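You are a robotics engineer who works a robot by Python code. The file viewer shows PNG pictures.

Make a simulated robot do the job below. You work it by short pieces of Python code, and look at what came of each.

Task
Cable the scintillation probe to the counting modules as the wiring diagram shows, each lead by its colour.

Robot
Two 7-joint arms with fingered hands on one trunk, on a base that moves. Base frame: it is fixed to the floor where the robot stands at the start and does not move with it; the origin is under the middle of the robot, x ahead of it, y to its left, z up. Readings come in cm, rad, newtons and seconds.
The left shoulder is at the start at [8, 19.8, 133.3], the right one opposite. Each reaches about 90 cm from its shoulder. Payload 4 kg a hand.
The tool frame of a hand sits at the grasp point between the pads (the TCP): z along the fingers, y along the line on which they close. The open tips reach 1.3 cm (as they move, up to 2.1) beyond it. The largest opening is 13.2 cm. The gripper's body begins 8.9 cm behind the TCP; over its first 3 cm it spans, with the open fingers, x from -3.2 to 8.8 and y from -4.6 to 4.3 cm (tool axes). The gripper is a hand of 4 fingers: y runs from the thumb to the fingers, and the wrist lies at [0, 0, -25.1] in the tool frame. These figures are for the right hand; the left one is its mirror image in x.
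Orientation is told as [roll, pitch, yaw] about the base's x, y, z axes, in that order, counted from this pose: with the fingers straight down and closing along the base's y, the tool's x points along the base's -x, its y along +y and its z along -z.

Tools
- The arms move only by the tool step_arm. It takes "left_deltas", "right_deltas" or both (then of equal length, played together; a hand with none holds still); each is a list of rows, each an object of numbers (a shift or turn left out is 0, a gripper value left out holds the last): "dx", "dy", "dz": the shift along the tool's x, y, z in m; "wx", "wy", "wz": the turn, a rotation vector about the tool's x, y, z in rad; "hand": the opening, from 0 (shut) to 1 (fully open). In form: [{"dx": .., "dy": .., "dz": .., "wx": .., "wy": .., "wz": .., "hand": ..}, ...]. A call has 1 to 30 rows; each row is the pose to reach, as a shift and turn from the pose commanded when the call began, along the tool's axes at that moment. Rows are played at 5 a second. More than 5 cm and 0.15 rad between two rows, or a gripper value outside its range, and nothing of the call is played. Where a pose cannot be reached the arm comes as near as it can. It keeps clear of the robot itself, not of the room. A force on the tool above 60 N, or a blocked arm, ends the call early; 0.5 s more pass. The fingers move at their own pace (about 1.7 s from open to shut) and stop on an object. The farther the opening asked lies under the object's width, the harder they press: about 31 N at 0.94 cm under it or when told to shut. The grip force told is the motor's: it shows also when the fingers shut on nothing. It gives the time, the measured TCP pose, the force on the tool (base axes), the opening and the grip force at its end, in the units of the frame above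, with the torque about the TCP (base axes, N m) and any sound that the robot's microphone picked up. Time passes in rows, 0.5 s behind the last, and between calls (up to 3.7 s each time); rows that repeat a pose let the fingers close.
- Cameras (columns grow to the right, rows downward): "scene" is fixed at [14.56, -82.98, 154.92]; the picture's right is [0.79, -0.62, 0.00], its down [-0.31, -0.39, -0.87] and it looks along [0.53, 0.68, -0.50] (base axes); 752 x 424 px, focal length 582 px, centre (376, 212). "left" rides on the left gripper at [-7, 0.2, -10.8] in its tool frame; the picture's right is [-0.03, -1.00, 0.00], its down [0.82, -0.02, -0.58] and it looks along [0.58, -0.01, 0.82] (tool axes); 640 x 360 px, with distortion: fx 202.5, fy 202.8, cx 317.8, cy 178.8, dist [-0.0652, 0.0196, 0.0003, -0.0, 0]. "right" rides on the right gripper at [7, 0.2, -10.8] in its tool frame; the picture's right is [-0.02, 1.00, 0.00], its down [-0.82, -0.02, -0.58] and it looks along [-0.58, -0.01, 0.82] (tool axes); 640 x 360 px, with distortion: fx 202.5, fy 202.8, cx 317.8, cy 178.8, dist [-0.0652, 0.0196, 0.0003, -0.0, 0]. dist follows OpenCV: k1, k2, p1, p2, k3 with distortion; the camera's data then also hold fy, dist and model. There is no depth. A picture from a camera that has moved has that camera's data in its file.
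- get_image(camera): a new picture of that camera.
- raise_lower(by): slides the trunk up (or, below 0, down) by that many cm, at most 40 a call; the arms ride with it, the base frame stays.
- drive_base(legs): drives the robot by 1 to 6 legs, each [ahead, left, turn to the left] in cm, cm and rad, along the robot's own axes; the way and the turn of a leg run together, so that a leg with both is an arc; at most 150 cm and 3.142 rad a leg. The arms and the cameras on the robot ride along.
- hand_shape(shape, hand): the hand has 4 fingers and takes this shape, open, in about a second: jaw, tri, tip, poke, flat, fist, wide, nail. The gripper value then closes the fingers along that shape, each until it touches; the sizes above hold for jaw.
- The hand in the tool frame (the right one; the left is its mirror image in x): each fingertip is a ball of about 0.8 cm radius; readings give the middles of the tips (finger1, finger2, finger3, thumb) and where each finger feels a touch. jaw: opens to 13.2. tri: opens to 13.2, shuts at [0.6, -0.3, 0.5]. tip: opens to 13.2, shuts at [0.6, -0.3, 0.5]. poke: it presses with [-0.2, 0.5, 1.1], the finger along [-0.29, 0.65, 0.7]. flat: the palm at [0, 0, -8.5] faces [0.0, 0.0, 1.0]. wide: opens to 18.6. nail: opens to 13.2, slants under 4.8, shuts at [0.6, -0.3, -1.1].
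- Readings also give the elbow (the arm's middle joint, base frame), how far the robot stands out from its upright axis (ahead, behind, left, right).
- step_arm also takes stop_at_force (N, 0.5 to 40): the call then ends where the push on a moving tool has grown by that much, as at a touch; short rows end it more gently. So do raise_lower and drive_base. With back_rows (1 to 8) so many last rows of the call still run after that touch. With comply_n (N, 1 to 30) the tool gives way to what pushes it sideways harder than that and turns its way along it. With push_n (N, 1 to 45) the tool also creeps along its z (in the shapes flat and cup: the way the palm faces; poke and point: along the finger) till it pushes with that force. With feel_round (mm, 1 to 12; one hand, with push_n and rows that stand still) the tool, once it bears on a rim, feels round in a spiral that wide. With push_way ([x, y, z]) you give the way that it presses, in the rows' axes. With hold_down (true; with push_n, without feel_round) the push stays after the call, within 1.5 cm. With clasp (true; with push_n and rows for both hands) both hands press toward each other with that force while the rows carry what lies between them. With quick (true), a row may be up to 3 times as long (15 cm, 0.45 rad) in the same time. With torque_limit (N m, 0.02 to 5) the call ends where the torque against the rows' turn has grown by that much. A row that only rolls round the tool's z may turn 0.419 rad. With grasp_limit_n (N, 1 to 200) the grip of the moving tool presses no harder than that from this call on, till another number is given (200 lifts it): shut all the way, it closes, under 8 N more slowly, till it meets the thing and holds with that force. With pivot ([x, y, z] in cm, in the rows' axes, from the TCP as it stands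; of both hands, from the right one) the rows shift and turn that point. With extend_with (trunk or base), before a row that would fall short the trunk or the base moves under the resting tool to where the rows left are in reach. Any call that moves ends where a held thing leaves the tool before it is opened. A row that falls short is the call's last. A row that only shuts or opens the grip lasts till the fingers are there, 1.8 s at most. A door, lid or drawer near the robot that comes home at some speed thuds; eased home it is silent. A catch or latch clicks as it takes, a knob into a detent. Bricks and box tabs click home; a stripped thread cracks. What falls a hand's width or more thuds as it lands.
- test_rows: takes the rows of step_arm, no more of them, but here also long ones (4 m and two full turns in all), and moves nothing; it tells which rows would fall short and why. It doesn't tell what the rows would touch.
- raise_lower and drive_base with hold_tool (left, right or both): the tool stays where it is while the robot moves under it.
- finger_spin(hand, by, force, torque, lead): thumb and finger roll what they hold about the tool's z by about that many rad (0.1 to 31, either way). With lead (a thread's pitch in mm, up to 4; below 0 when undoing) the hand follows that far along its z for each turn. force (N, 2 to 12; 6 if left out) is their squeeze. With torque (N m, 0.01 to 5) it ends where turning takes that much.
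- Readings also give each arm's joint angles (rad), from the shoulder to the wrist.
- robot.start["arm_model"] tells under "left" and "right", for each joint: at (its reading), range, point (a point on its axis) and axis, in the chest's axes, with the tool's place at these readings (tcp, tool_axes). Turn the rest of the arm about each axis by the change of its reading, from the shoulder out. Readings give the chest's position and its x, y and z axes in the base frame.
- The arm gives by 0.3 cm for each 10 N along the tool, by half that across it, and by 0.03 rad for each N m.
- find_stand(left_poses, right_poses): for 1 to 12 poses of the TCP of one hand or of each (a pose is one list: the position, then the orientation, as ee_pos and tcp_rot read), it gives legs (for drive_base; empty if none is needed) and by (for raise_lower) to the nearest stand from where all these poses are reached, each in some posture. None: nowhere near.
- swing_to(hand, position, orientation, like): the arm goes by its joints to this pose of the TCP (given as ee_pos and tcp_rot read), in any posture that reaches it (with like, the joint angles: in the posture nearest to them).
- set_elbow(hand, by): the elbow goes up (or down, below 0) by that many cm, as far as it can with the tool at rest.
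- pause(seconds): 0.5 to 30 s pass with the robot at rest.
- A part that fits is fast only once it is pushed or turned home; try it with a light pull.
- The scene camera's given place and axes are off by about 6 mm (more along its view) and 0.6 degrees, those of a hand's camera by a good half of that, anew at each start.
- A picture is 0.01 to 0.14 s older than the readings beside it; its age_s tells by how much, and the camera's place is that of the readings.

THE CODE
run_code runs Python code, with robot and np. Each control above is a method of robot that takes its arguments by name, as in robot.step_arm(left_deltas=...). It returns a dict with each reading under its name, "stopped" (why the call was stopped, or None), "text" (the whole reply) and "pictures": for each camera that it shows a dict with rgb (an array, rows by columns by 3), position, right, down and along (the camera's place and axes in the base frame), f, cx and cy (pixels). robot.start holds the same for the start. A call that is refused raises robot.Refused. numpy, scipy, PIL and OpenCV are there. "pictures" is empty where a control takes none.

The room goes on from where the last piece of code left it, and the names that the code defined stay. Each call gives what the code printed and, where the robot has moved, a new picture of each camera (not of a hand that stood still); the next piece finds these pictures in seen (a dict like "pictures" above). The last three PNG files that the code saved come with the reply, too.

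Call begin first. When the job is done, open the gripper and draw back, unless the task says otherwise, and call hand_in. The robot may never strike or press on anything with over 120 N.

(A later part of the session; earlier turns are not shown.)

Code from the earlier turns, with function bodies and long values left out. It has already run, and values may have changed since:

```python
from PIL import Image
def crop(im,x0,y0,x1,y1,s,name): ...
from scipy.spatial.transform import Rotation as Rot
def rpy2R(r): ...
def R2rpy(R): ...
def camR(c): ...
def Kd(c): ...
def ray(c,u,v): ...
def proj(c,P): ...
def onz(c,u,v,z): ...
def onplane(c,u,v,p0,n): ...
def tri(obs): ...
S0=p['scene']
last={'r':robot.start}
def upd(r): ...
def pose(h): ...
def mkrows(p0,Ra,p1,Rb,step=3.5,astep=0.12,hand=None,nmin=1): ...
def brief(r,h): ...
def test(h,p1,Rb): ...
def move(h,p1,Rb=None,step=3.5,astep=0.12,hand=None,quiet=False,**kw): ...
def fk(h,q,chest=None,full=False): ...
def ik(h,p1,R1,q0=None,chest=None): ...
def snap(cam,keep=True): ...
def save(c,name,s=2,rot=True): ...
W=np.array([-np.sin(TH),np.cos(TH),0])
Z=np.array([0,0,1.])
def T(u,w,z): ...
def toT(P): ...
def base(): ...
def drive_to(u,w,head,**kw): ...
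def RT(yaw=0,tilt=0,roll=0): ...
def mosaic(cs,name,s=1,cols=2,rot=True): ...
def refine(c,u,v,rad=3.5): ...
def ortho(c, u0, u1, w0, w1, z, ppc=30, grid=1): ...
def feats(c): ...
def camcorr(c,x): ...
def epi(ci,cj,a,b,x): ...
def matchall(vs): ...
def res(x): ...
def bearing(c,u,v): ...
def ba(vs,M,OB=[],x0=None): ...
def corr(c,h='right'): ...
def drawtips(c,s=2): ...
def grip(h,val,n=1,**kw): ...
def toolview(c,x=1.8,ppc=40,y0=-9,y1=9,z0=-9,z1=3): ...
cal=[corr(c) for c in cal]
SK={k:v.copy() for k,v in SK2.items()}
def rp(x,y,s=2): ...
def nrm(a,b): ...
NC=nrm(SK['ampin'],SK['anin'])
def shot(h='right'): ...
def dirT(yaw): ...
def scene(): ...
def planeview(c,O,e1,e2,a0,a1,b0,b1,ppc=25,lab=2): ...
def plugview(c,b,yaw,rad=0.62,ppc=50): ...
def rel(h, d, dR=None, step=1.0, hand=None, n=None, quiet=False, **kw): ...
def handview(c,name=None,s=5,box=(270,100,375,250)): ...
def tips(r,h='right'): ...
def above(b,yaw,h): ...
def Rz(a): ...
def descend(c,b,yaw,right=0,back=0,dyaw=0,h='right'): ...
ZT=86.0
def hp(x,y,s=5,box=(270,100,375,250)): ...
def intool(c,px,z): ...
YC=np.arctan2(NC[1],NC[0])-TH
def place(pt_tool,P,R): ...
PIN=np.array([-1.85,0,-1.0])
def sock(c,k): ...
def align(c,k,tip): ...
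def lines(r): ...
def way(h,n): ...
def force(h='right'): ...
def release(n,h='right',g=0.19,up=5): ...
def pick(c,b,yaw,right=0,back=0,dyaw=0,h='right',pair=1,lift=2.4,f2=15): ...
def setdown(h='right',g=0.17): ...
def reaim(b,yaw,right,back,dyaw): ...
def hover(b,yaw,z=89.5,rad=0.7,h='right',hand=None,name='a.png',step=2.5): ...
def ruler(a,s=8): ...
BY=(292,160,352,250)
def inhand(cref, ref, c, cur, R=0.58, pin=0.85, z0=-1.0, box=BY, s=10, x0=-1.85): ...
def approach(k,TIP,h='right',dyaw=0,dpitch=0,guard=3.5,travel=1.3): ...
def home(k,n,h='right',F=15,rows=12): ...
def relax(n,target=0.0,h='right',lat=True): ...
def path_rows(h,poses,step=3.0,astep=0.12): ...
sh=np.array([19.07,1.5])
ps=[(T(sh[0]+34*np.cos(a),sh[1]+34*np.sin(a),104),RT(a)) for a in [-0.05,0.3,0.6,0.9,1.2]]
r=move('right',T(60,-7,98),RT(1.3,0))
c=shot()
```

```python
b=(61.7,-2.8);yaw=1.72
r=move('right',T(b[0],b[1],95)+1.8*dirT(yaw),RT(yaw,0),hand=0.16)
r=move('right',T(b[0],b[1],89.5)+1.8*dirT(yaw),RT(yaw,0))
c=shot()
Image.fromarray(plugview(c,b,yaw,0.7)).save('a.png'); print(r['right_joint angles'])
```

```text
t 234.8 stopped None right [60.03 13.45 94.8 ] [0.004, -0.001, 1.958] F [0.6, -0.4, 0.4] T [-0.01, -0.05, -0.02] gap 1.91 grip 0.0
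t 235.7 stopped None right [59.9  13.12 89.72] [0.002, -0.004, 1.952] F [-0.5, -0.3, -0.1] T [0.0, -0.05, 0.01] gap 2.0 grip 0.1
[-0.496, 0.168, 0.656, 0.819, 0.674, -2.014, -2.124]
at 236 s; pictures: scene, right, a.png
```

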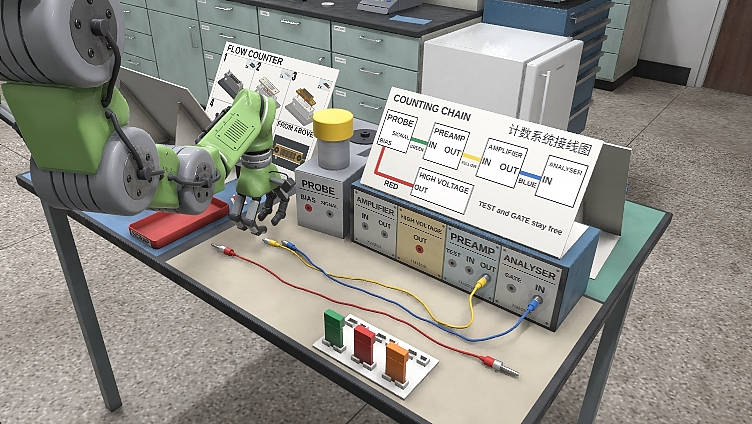

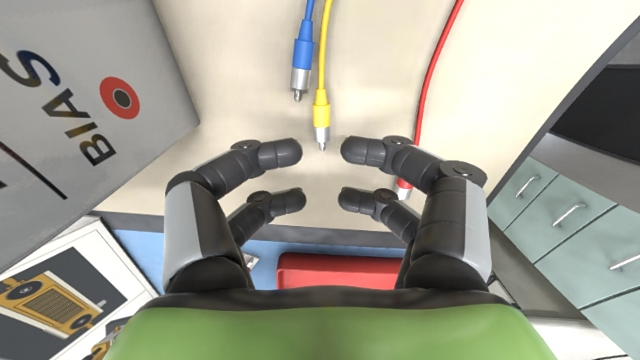

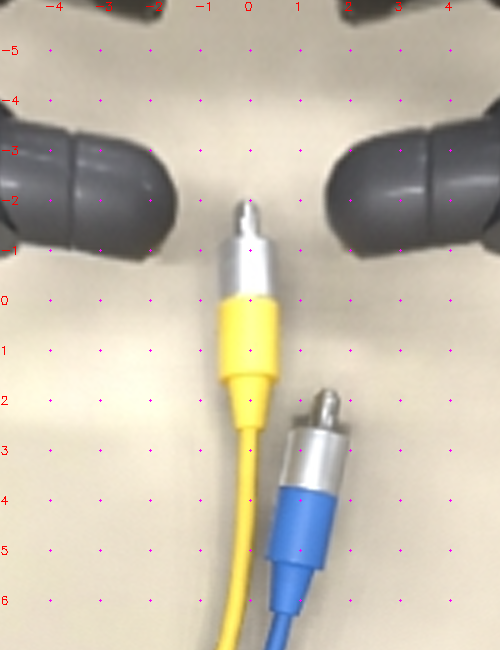

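```python
_,c=pick(c,b,yaw,-0.03,0.4,0.0,pair=-1,f2=10,lift=1.6)
Image.open('a.png').save('b.png')
b=(58.1,-4.0);yaw=1.65
r=move('right',T(b[0],b[1],87.3)+1.8*dirT(yaw),RT(yaw,0),step=1.0)
setdown()
r=move('right',T(60.5,-7,94),RT(1.55,0),step=2)
c=shot()
Image.fromarray(ortho(c,50,72,-20,6,ZT+0.7,40,1)).save('a.png')
```

```text
down 85.68
gap 2.16 grip 0.0 tips [[1.78, 1.77, -1.09], [-1.75, 1.89, -1.12], [-1.79, -1.9, -1.06], [1.83, -1.82, -1.0]] touch None F [-0.4, 1.0, 0.6]
shut 85.62
gap 0.57 grip 4.9 tips [[1.78, 1.19, -1.19], [-1.82, 0.62, -1.29], [-1.73, -0.61, -1.16], [1.76, -1.25, -1.17]] touch [[1.78, 0.73, -0.82], None, None, [1.8, -0.67, -0.96]] F [-0.3, -0.8, 3.3]
gap 0.51 grip 4.9 tips [[1.81, 1.13, -1.06], [-1.82, 0.62, -1.29], [-1.73, -0.61, -1.16], [1.77, -1.14, -1.06]] touch [[1.89, 0.58, -1.15], None, None, [1.86, -0.58, -1.11]] F [0.2, 0.2, 0.5]
gap 0.35 grip 9.6 tips [[1.81, 1.13, -1.06], [-1.82, 0.62, -1.29], [-1.73, -0.61, -1.16], [1.77, -1.14, -1.06]] touch [[1.81, 0.66, -1.1], None, None, [1.8, -0.64, -1.0]] F [-0.2, -0.5, 0.0]
t 242.9 stopped None right [56.98 11.45 87.36] [-0.004, 0.006, 1.885] F [0.3, -0.1, -0.2] T [0.0, -0.03, 0.01] gap 0.37 grip 10.3
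   > right_touch: [[1.82, 0.61, -1.16], -, -, [1.87, -0.65, -1.01]]
down 85.71
gap 0.37 grip 9.7 tips [[1.81, 1.13, -1.06], [-1.82, 0.62, -1.29], [-1.73, -0.61, -1.16], [1.8, -1.05, -1.05]] touch [[1.78, 0.72, -1.23], None, None, [1.75, -0.61, -1.06]] F [0.2, -0.2, 1.4]
gap 2.38 grip 0.1 tips [[1.88, 1.88, -1.15], [-1.81, 1.96, -1.08], [-1.83, -1.92, -1.07], [1.91, -1.97, -1.12]] touch None F [-0.1, -0.5, 1.0]
t 249.6 stopped None right [60.6   7.33 93.92] [0.001, -0.005, 1.78] F [-0.6, -0.2, 0.5] T [0.02, 0.01, 0.02] gap 2.3 grip 0.1
at 250 s; pictures: scene, right, b.png, a.png
```

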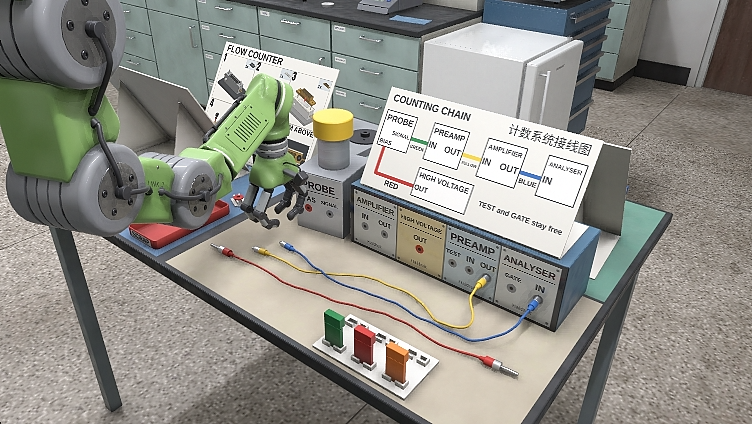

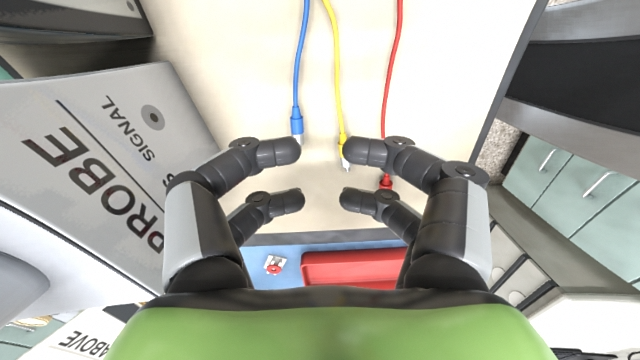

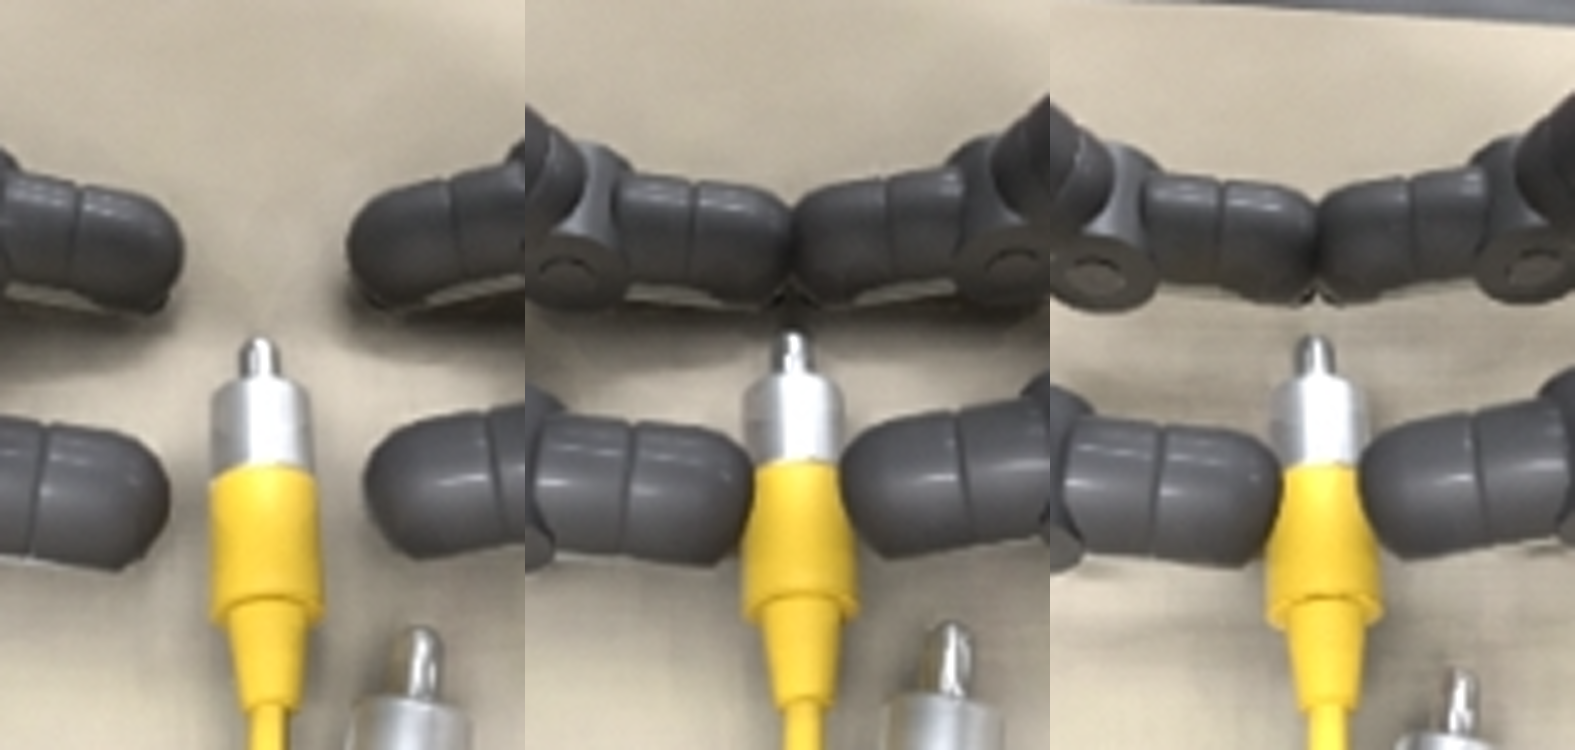

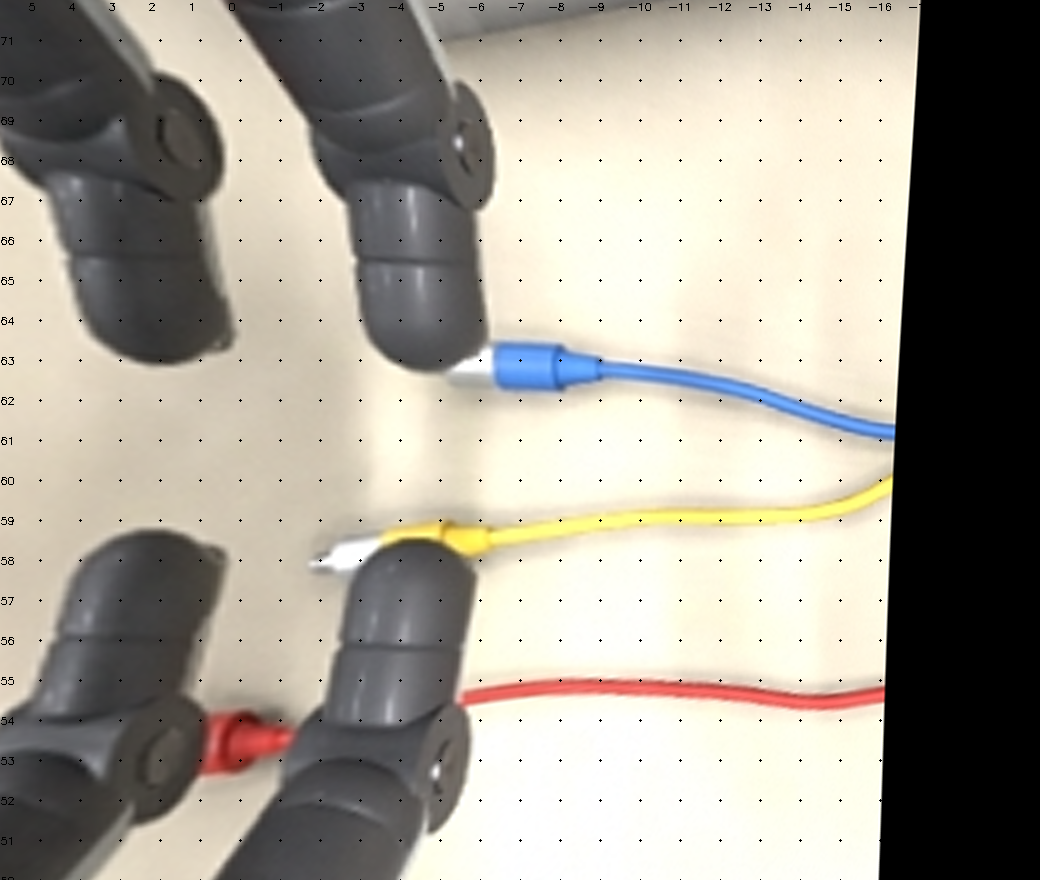

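```python
b=(62.85,-7.3);yaw=1.56
c=hover(b,yaw,hand=0.16)
```

```text
t 250.7 stopped None right [63.08  5.76 89.65] [0.001, 0.005, 1.795] F [0.7, 0.6, -1.1] T [-0.04, 0.04, 0.0] gap 2.05 grip 0.1
at 251 s; pictures: scene, right, a.png
```

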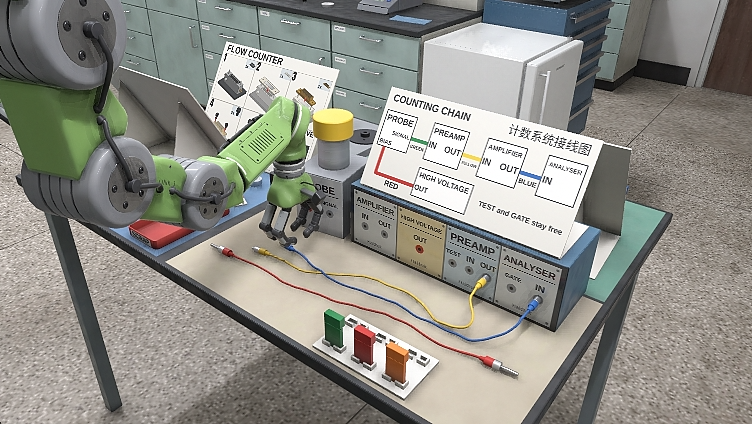

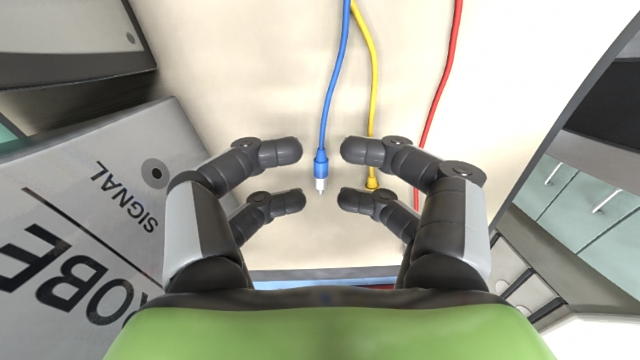

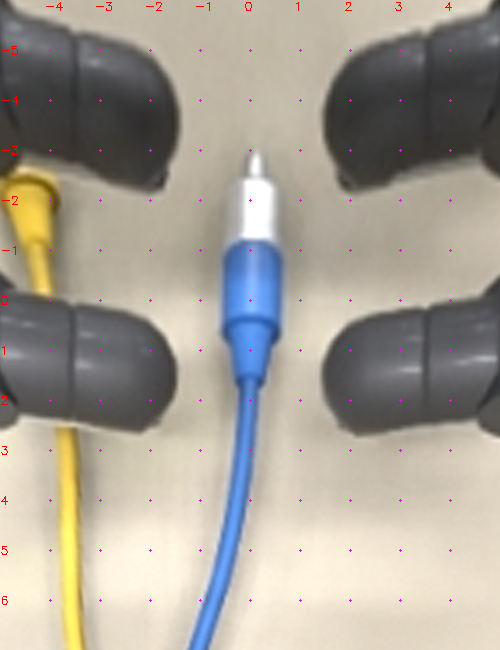

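```python
cA,c=pick(c,b,yaw,0.03,0.05,-0.02,f2=15)
```

```text
down 85.78
gap 2.08 grip 0.0 tips [[1.85, 1.86, -1.15], [-1.78, 1.9, -1.1], [-1.8, -1.72, -1.08], [1.91, -1.86, -1.09]] touch [None, [-1.93, 1.69, -0.29], None, None] F [-0.1, 0.1, 0.6]
shut 85.81
gap 0.28 grip 4.4 tips [[1.79, 0.61, -0.96], [-1.81, 1.13, -1.21], [-1.75, -1.31, -1.04], [1.77, -0.8, -1.09]] touch [[1.78, 0.56, -0.36], [-1.92, 0.5, -1.07], [-1.82, -0.7, -0.88], None] F [-1.0, -0.5, 1.1]
gap 0.3 grip 4.4 tips [[1.79, 0.61, -0.96], [-1.81, 1.13, -1.21], [-1.75, -1.31, -1.04], [1.77, -0.8, -1.09]] touch [None, [-1.84, 0.54, -0.98], [-1.78, -0.67, -0.86], None] F [-0.7, -0.4, -0.2]
gap 0.15 grip 14.8 tips [[1.79, 0.61, -0.96], [-1.77, 1.0, -1.26], [-1.81, -1.1, -1.22], [1.75, -0.84, -1.09]] touch [None, [-1.9, 0.49, -0.91], [-1.83, -0.71, -1.05], None] F [0.0, 0.2, 0.1]
at 257 s; pictures: scene, right, a.png
```

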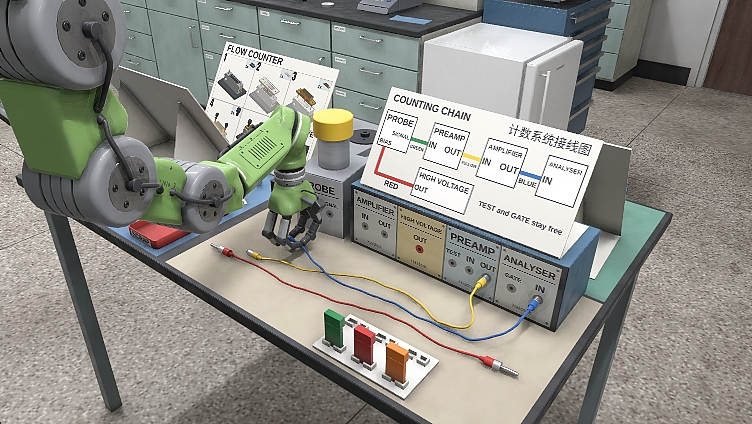

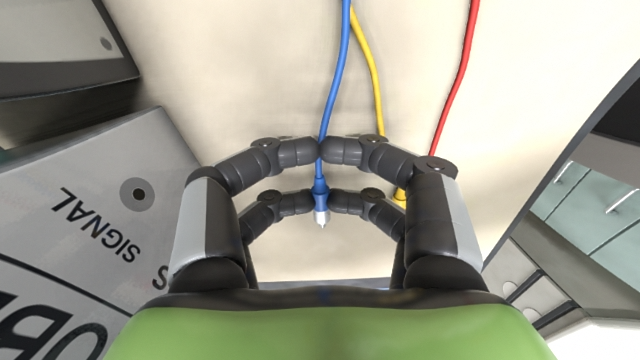

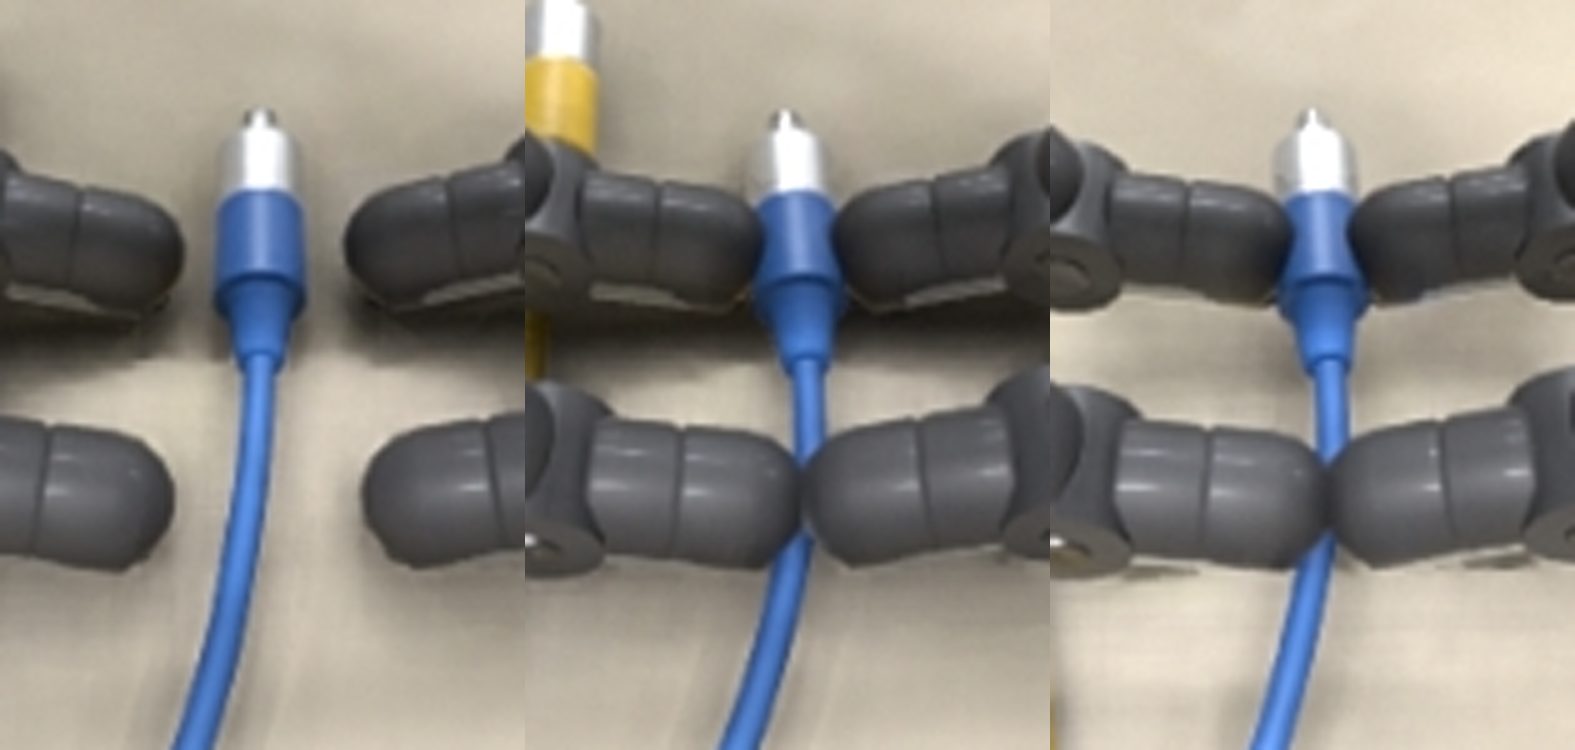

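```python
def follow(h,ps,step=1.5,astep=0.09,**kw):
    for P,R in ps:
        r=move(h,P,R,step=step,astep=astep,quiet=True,**kw); lines(r)
        if r['stopped']: break
    brief(r,h); return r
r=grip('right',0.0,2,grasp_limit_n=22)
ps=[(place(PIN,T(*p_),RT(y)),RT(y)) for p_,y in [((62.5,-10,93),1.4),((64,-18,93),0.8),((66,-23,92.5),0.2)]]+[(place(PIN,SK['ampout']-4.5*NC,RT(YC,0.03)),RT(YC,0.03))]
r=follow('right',ps); tips(r)
c=shot(); Image.fromarray(np.hstack([handview(cA,None,10,BY),handview(c,None,10,BY)])).save('a.png')
```

```text
t 263.9 stopped None right [71.12 -7.95 90.43] [-0.002, -0.034, 0.258] F [-0.4, -0.5, -0.3] T [0.03, -0.01, 0.01] gap 0.05 grip 22.3
   > right_touch: [-, [-1.88, 0.53, -0.94], [-1.83, -0.58, -0.96], -]
gap 0.05 grip 22.3 tips [[1.79, 0.61, -0.96], [-1.77, 1.0, -1.26], [-1.81, -1.1, -1.22], [1.88, -0.85, -1.0]] touch [None, [-1.88, 0.53, -0.94], [-1.83, -0.58, -0.96], None] F [-0.4, -0.5, -0.3]
at 264 s; pictures: scene, right, a.png
```

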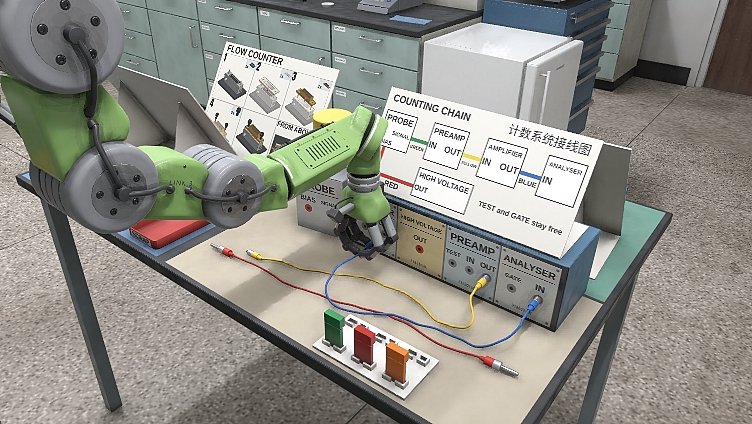

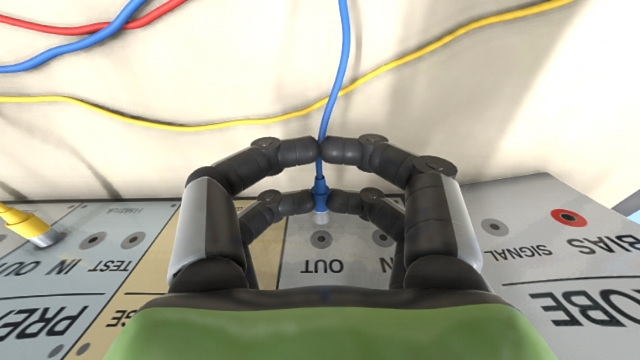

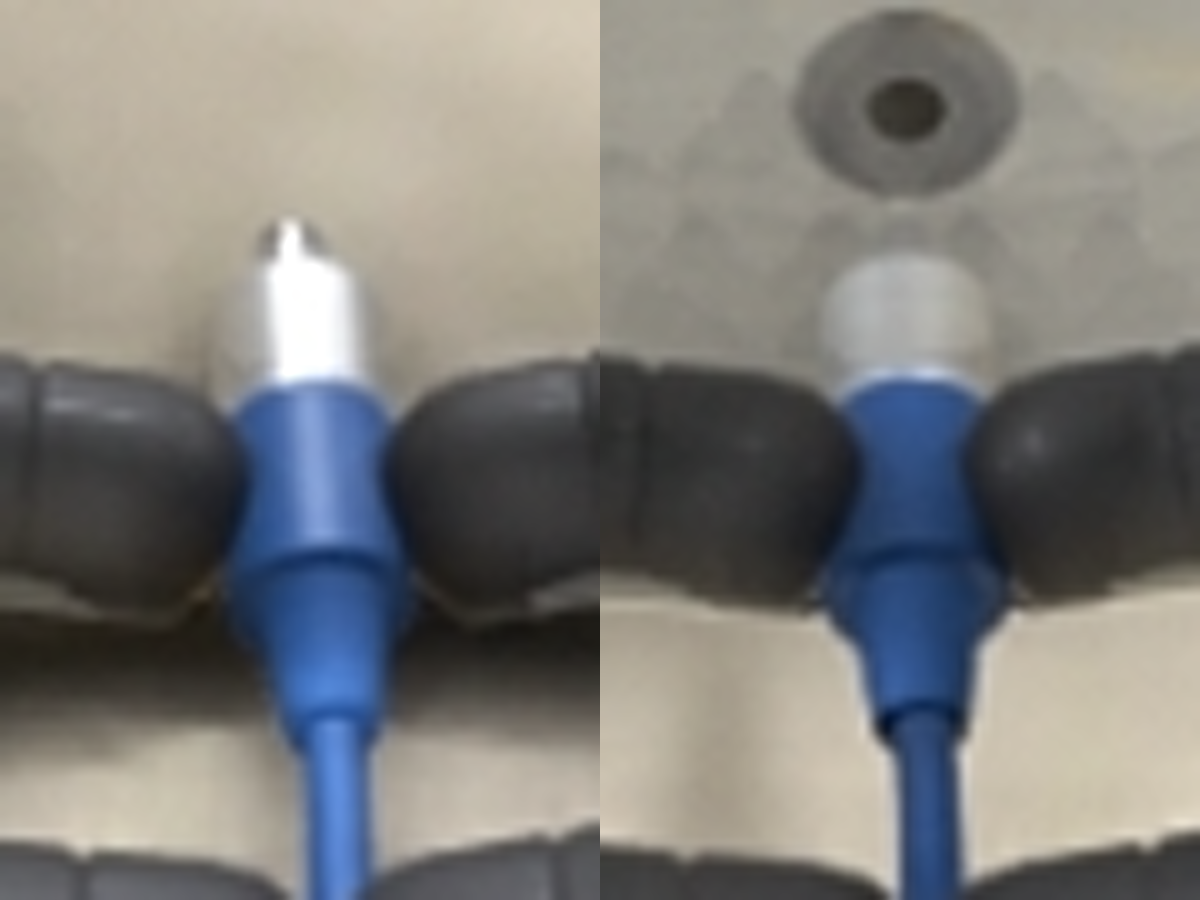

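```python
TIP,dl,yw=inhand(cA,[(297,253),(306,381),(319,552),(332,708)],c,[(306,252),(311,377),(316,546),(321,704)])
BIAS=0.18
n,c=approach('ampout',TIP,dyaw=-yw,dpitch=0)
```

```text
ref x [-3.71 -2.48 -1.01 -0.03] slip 0.03 pitch(up) -0.008 y -0.09 yaw(left) 0.010 tip [-4.59 -0.06 -0.98] res [-0.03  0.07  0.05 -0.09 -0.02 -0.13 -0.    0.14]
socket [ 73.59 -24.02  91.37] vs map [-0.    0.09 -0.05] | tip->socket ahead 1.72 left -0.05 up -0.14 tcp diff [-0.    0.25 -0.04]
socket [ 73.58 -23.97  91.47] vs map [-0.    0.14  0.04] | tip->socket ahead 0.71 left 0.01 up -0.07 tcp diff [0.03 0.26 0.09]
  >> stopped in row 7 (right hand): the force on the tool changed by as much as was asked; the commanded pose now lies on the row's line, as far along as the tool got
gap 0.05 grip 22.0 tips [[1.79, 0.61, -0.96], [-1.77, 1.0, -1.26], [-1.81, -1.1, -1.22], [1.88, -0.85, -1.0]] touch [None, [-1.92, 0.49, -0.9], [-1.8, -0.63, -1.0], None] F [-0.1, -0.3, -0.3]
tip rel socket [0.11 0.01 0.17] depth 0.11
at 267 s; pictures: scene, right, a.png
```

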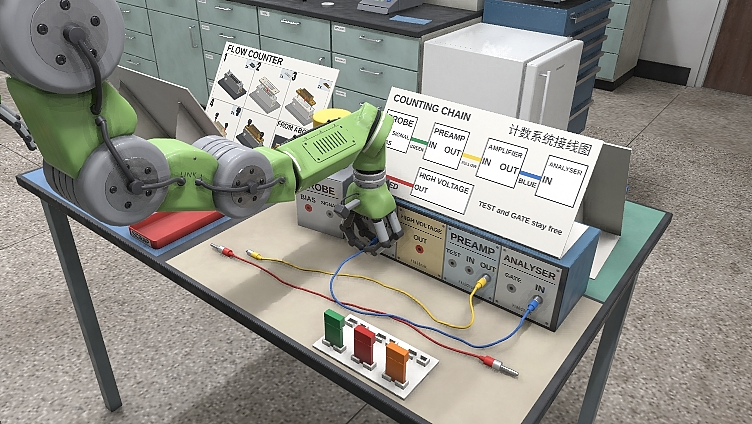

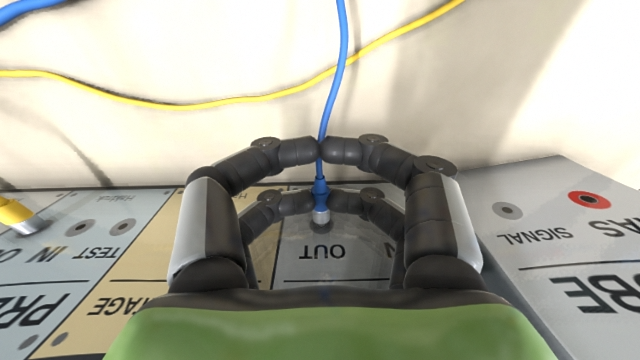

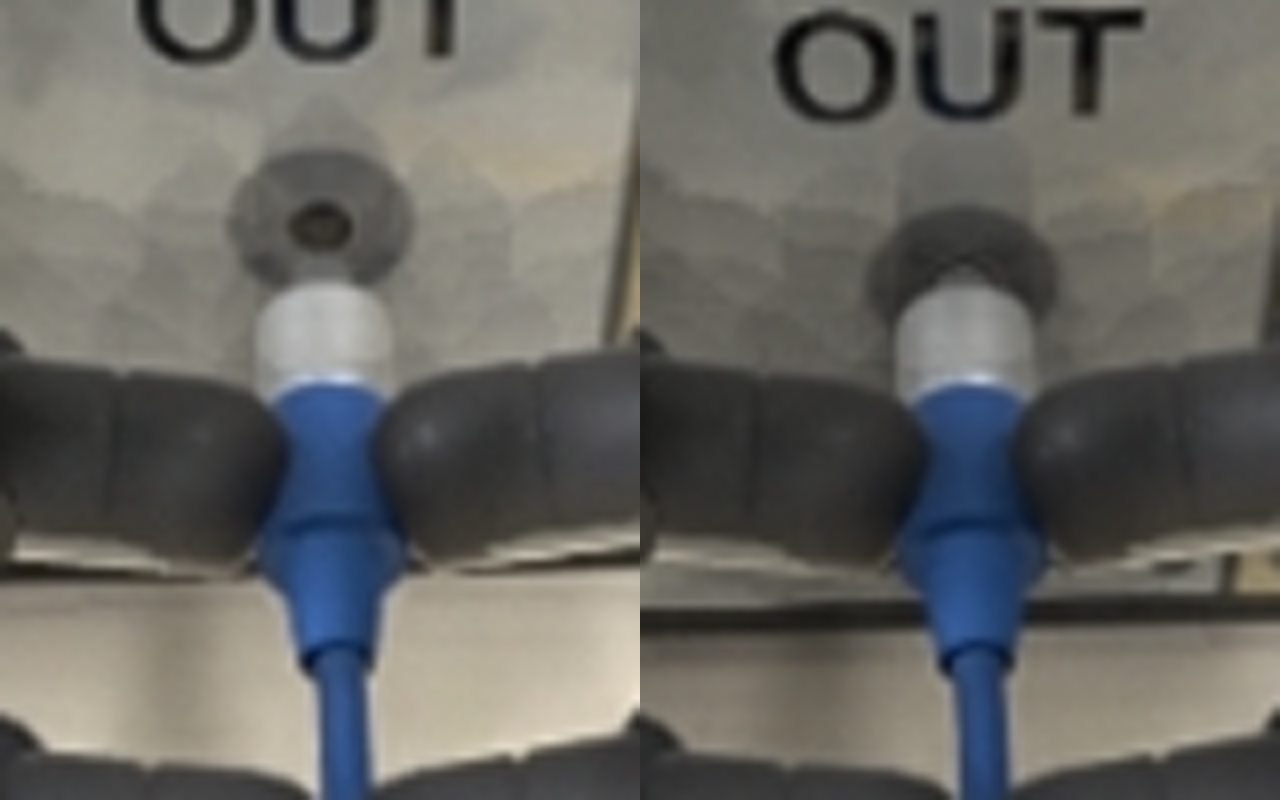

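```python
ok=home('ampout',n,F=16,rows=15); print(ok,'torque',toT(last['r']['right_wrist_torque']),toT(last['r']['right_contact_force']))
```

```text
>> heard: snap
gap 0.03 grip 22.6 tips [[1.79, 0.48, -1.0], [-1.77, 1.0, -1.26], [-1.81, -1.1, -1.22], [1.95, -0.49, -1.3]] touch [None, [-1.92, 0.54, -0.9], [-1.8, -0.67, -0.89], None] F [-15.0, -2.8, 2.1]
tip rel socket [ 0.95  0.03 -0.  ] depth 0.95
True torque [-0.03 -0.16  0.  ] [-15.24   0.77   2.1 ]
at 271 s; pictures: scene, right, b.png
```

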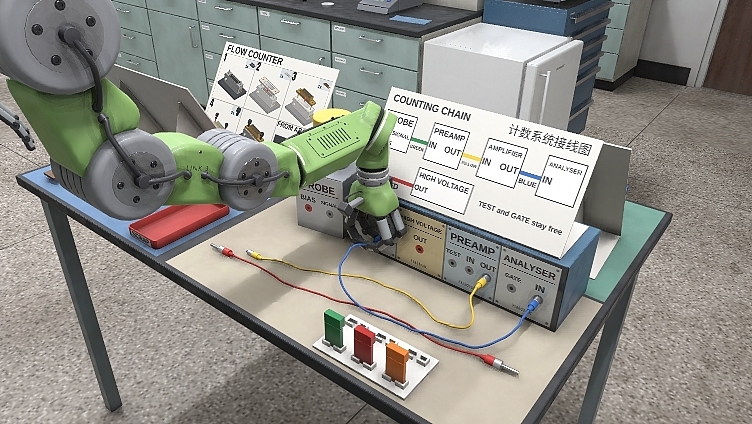

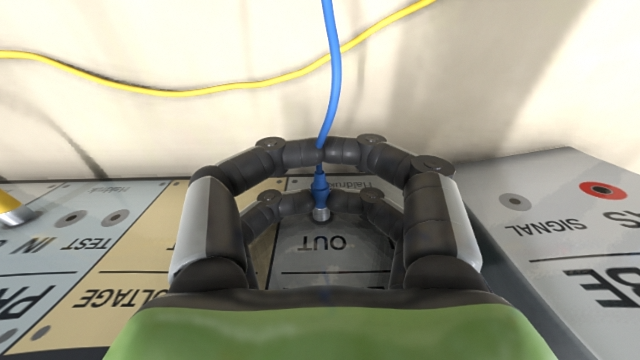

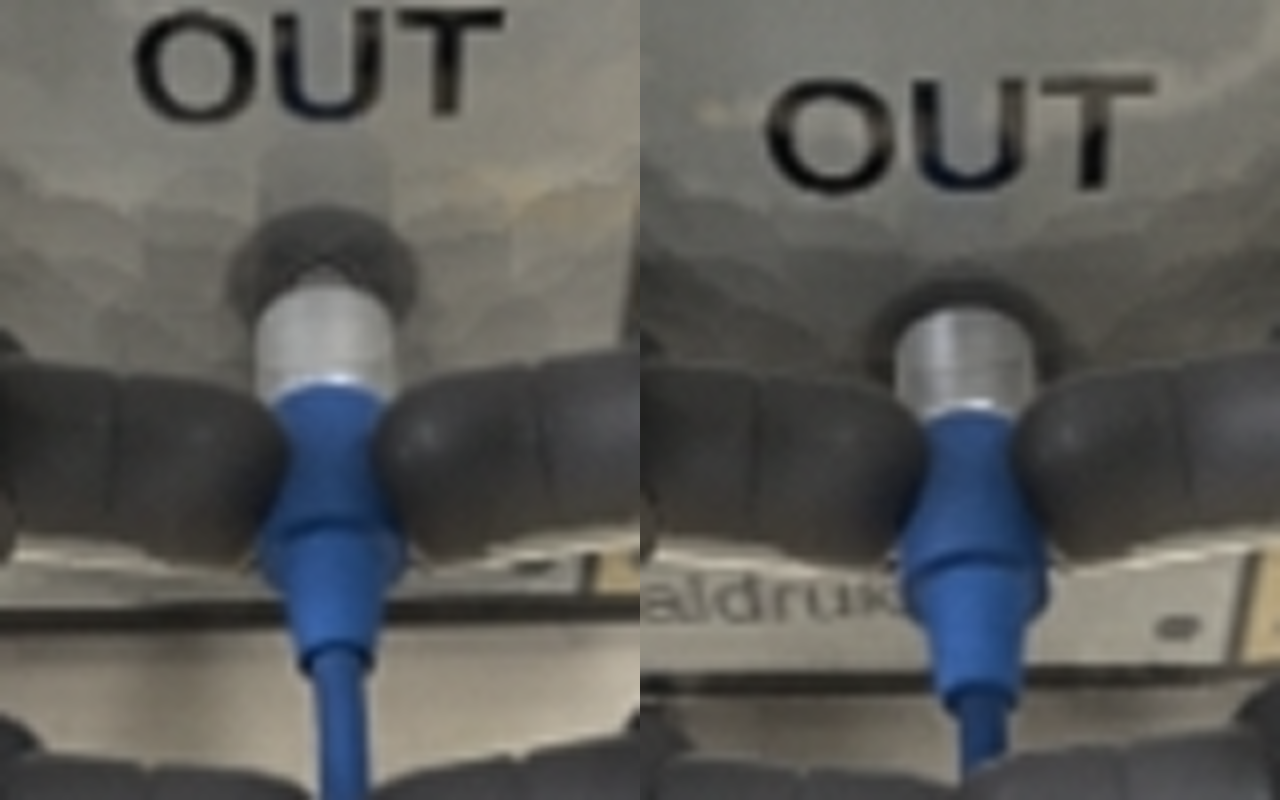

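```python
def pulltest(n,h='right'):
    relax(n,0,h); c0=shot(h); relax(n,3.0,h); c=shot(h)
    Image.fromarray(np.hstack([handview(c0,None,8,(282,160,362,260)),handview(c,None,8,(282,160,362,260))])).save('b.png')
    relax(n,-2.0,h)
pulltest(n)
r=grip('right',0.22,3); lines(r); tips(r)
```

```text
F [-15.85   1.22   1.4 ]
  F [-8.07 -0.64  0.3 ]
  F [-2.28  0.34 -1.1 ]
  F [ 0.45 -1.55  0.5 ]
  F [ 0.95 -0.33 -0.4 ]
  F [ 2.34 -1.38 -0.7 ]
  F [ 3.21 -0.36 -0.3 ]
  F [-2.82 -1.48 -1.4 ]
gap 2.97 grip 0.1 tips [[1.79, 2.33, -1.03], [-1.82, 2.19, -1.1], [-1.77, -2.38, -0.99], [1.91, -2.31, -0.96]] touch None F [0.2, -0.4, 0.3]
at 279 s; pictures: scene, right, b.png
```

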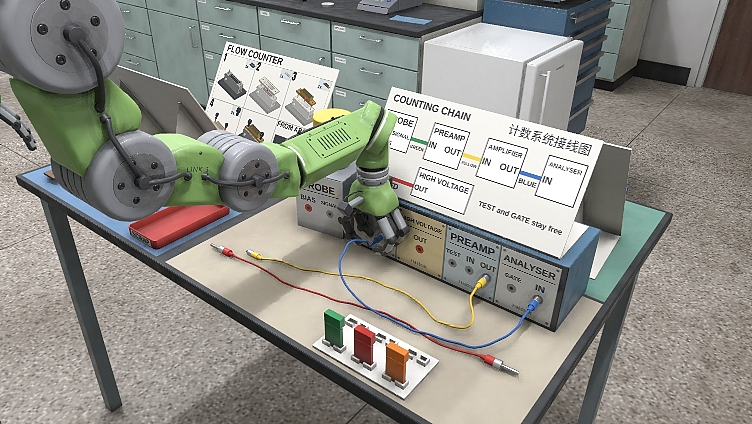

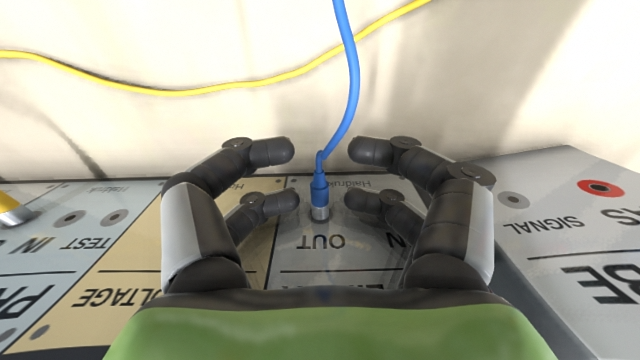

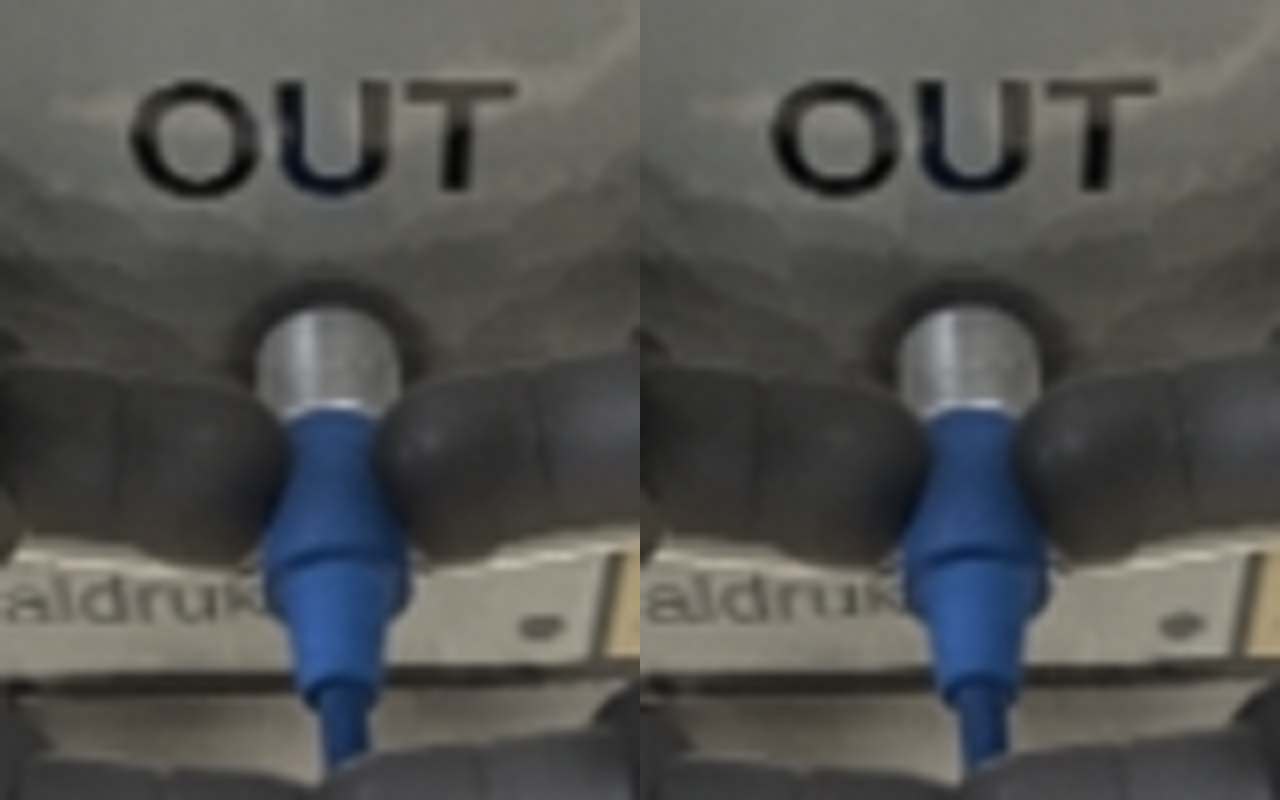

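```python
r=rel('right',-0.2*n+1.0*Z+0.3*W,step=0.5,quiet=True,stop_at_force=3); lines(r)
r=rel('right',-0.5*n+6*Z+0.6*W,step=0.7,stop_at_force=3); lines(r); tips(r)
c=shot(); save(c,'b.png',1.5)
```

```text
t 282.8 stopped None right [72.89 -6.41 97.56] [-0.002, -0.036, 0.247] F [-0.3, -0.1, 0.2] T [-0.01, -0.01, 0.01] gap 2.97 grip 0.0
   table frame [ 69.39 -23.21  97.56] F [-0.32 -0.03  0.2 ]
gap 2.97 grip 0.0 tips [[1.79, 2.33, -1.03], [-1.82, 2.19, -1.1], [-1.77, -2.38, -0.99], [1.91, -2.31, -0.96]] touch None F [-0.3, -0.1, 0.2]
at 283 s; pictures: scene, right, b.png
```

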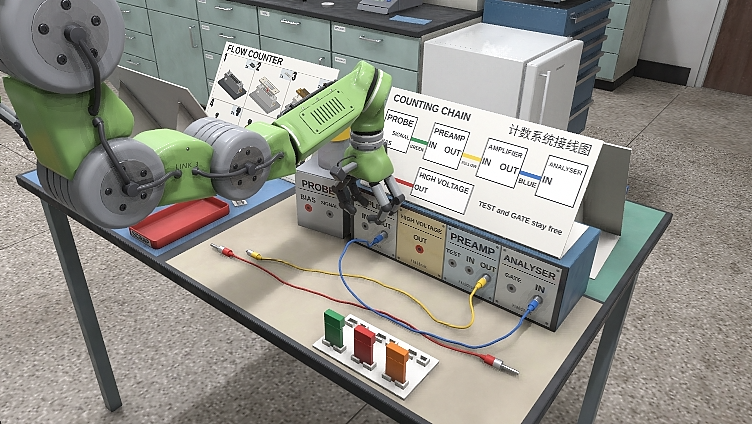

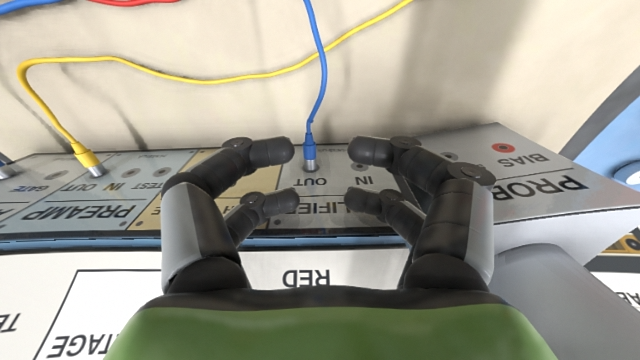

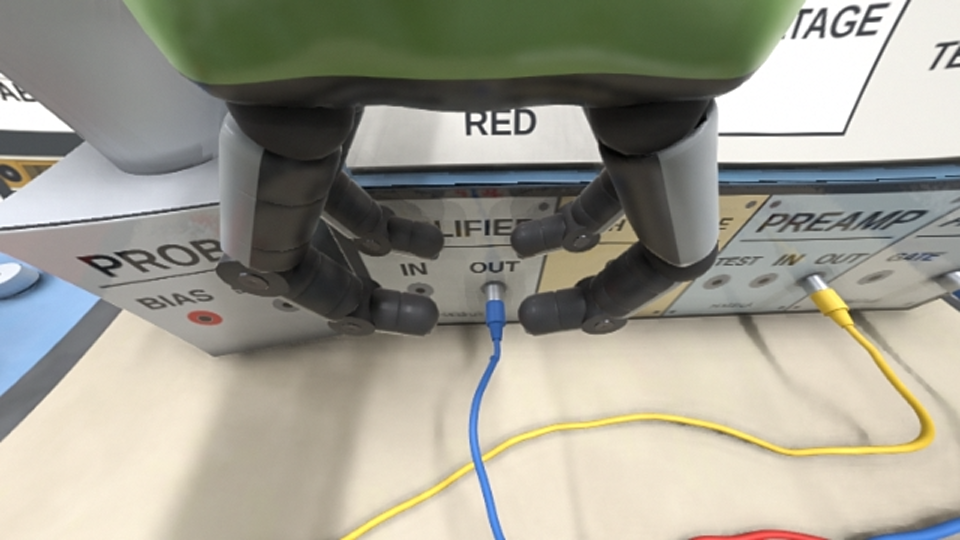

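```python
r=follow('right',[(T(62,-21,99),RT(0.3)),(T(57,-8,98),RT(1.5))],step=3,astep=0.13,hand=0.36)
c=shot()
Image.fromarray(ortho(c,47,69,-20,8,ZT+0.7,40,1)).save('a.png')
```

```text
t 286.1 stopped None right [57.27  5.47 98.  ] [0.002, 0.004, 1.742] F [-0.2, -0.9, -0.2] T [0.02, -0.02, 0.01] gap 4.86 grip 0.1
at 286 s; pictures: scene, right, a.png
```

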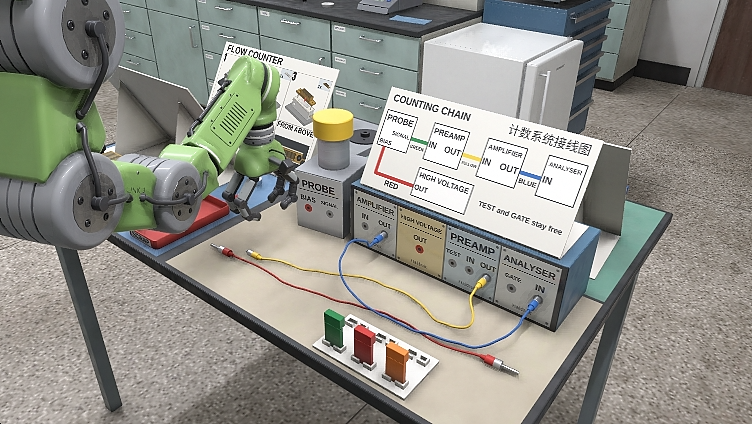

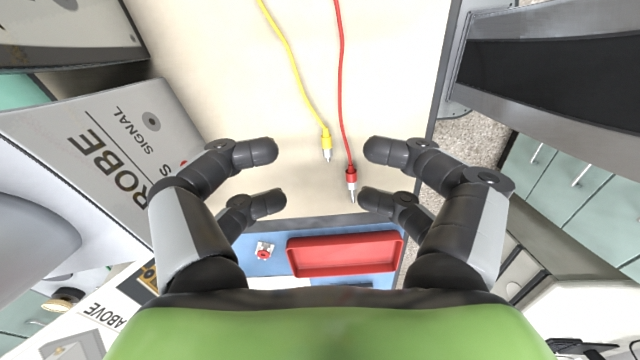

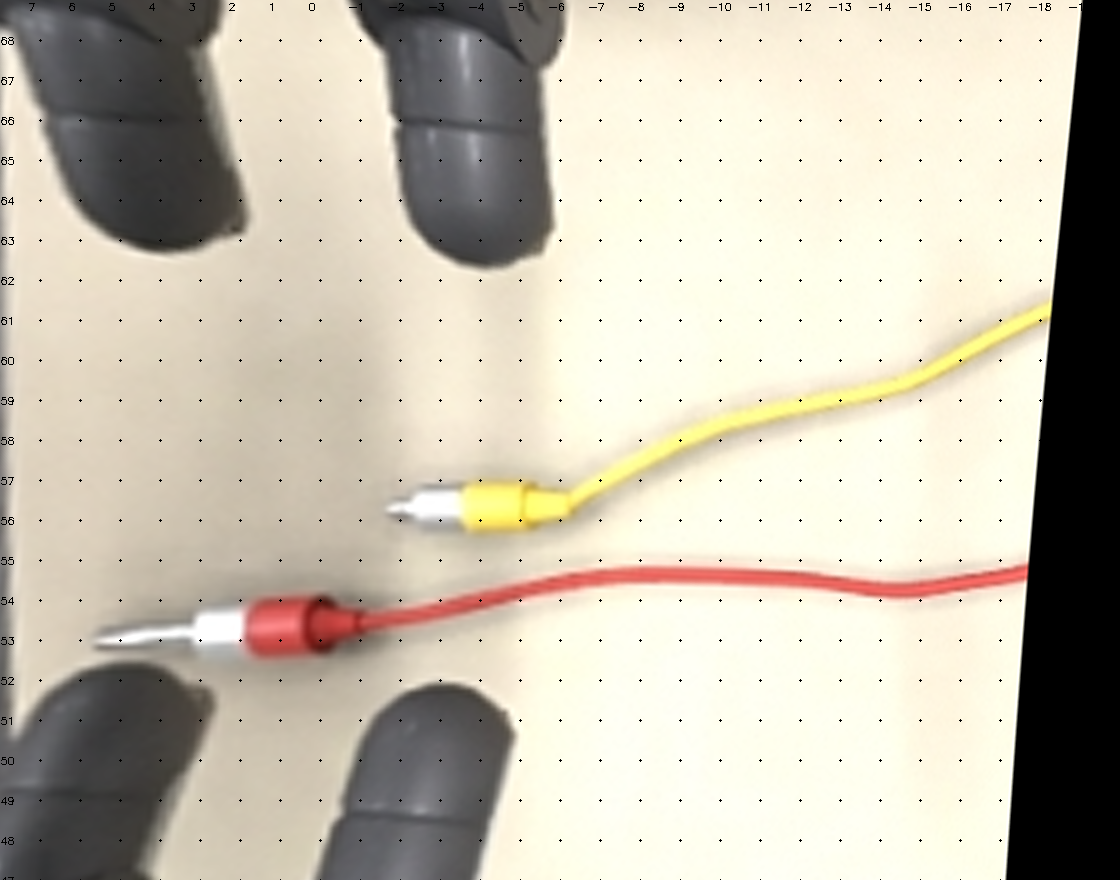

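```python
b=(53.37,0.9);yaw=1.65
r=move('right',T(b[0],b[1],95)+1.8*dirT(yaw),RT(yaw,0),hand=0.185)
r=move('right',T(b[0],b[1],89.5)+1.8*dirT(yaw),RT(yaw,0))
c=shot()
Image.fromarray(plugview(c,b,yaw,0.8)).save('a.png'); print(r['right_joint angles'])
```

```text
t 287.5 stopped None right [51.08 15.11 95.21] [0.001, -0.004, 1.881] F [-0.6, 0.4, 0.0] T [-0.02, 0.01, -0.05] gap 2.35 grip 0.0
t 288.3 stopped None right [51.11 14.93 89.49] [0.003, -0.005, 1.884] F [0.0, -0.6, 0.5] T [0.02, 0.02, 0.02] gap 2.26 grip 0.0
[-0.661, -0.084, 0.85, 0.918, 0.707, -2.072, -1.855]
at 288 s; pictures: scene, right, a.png
```

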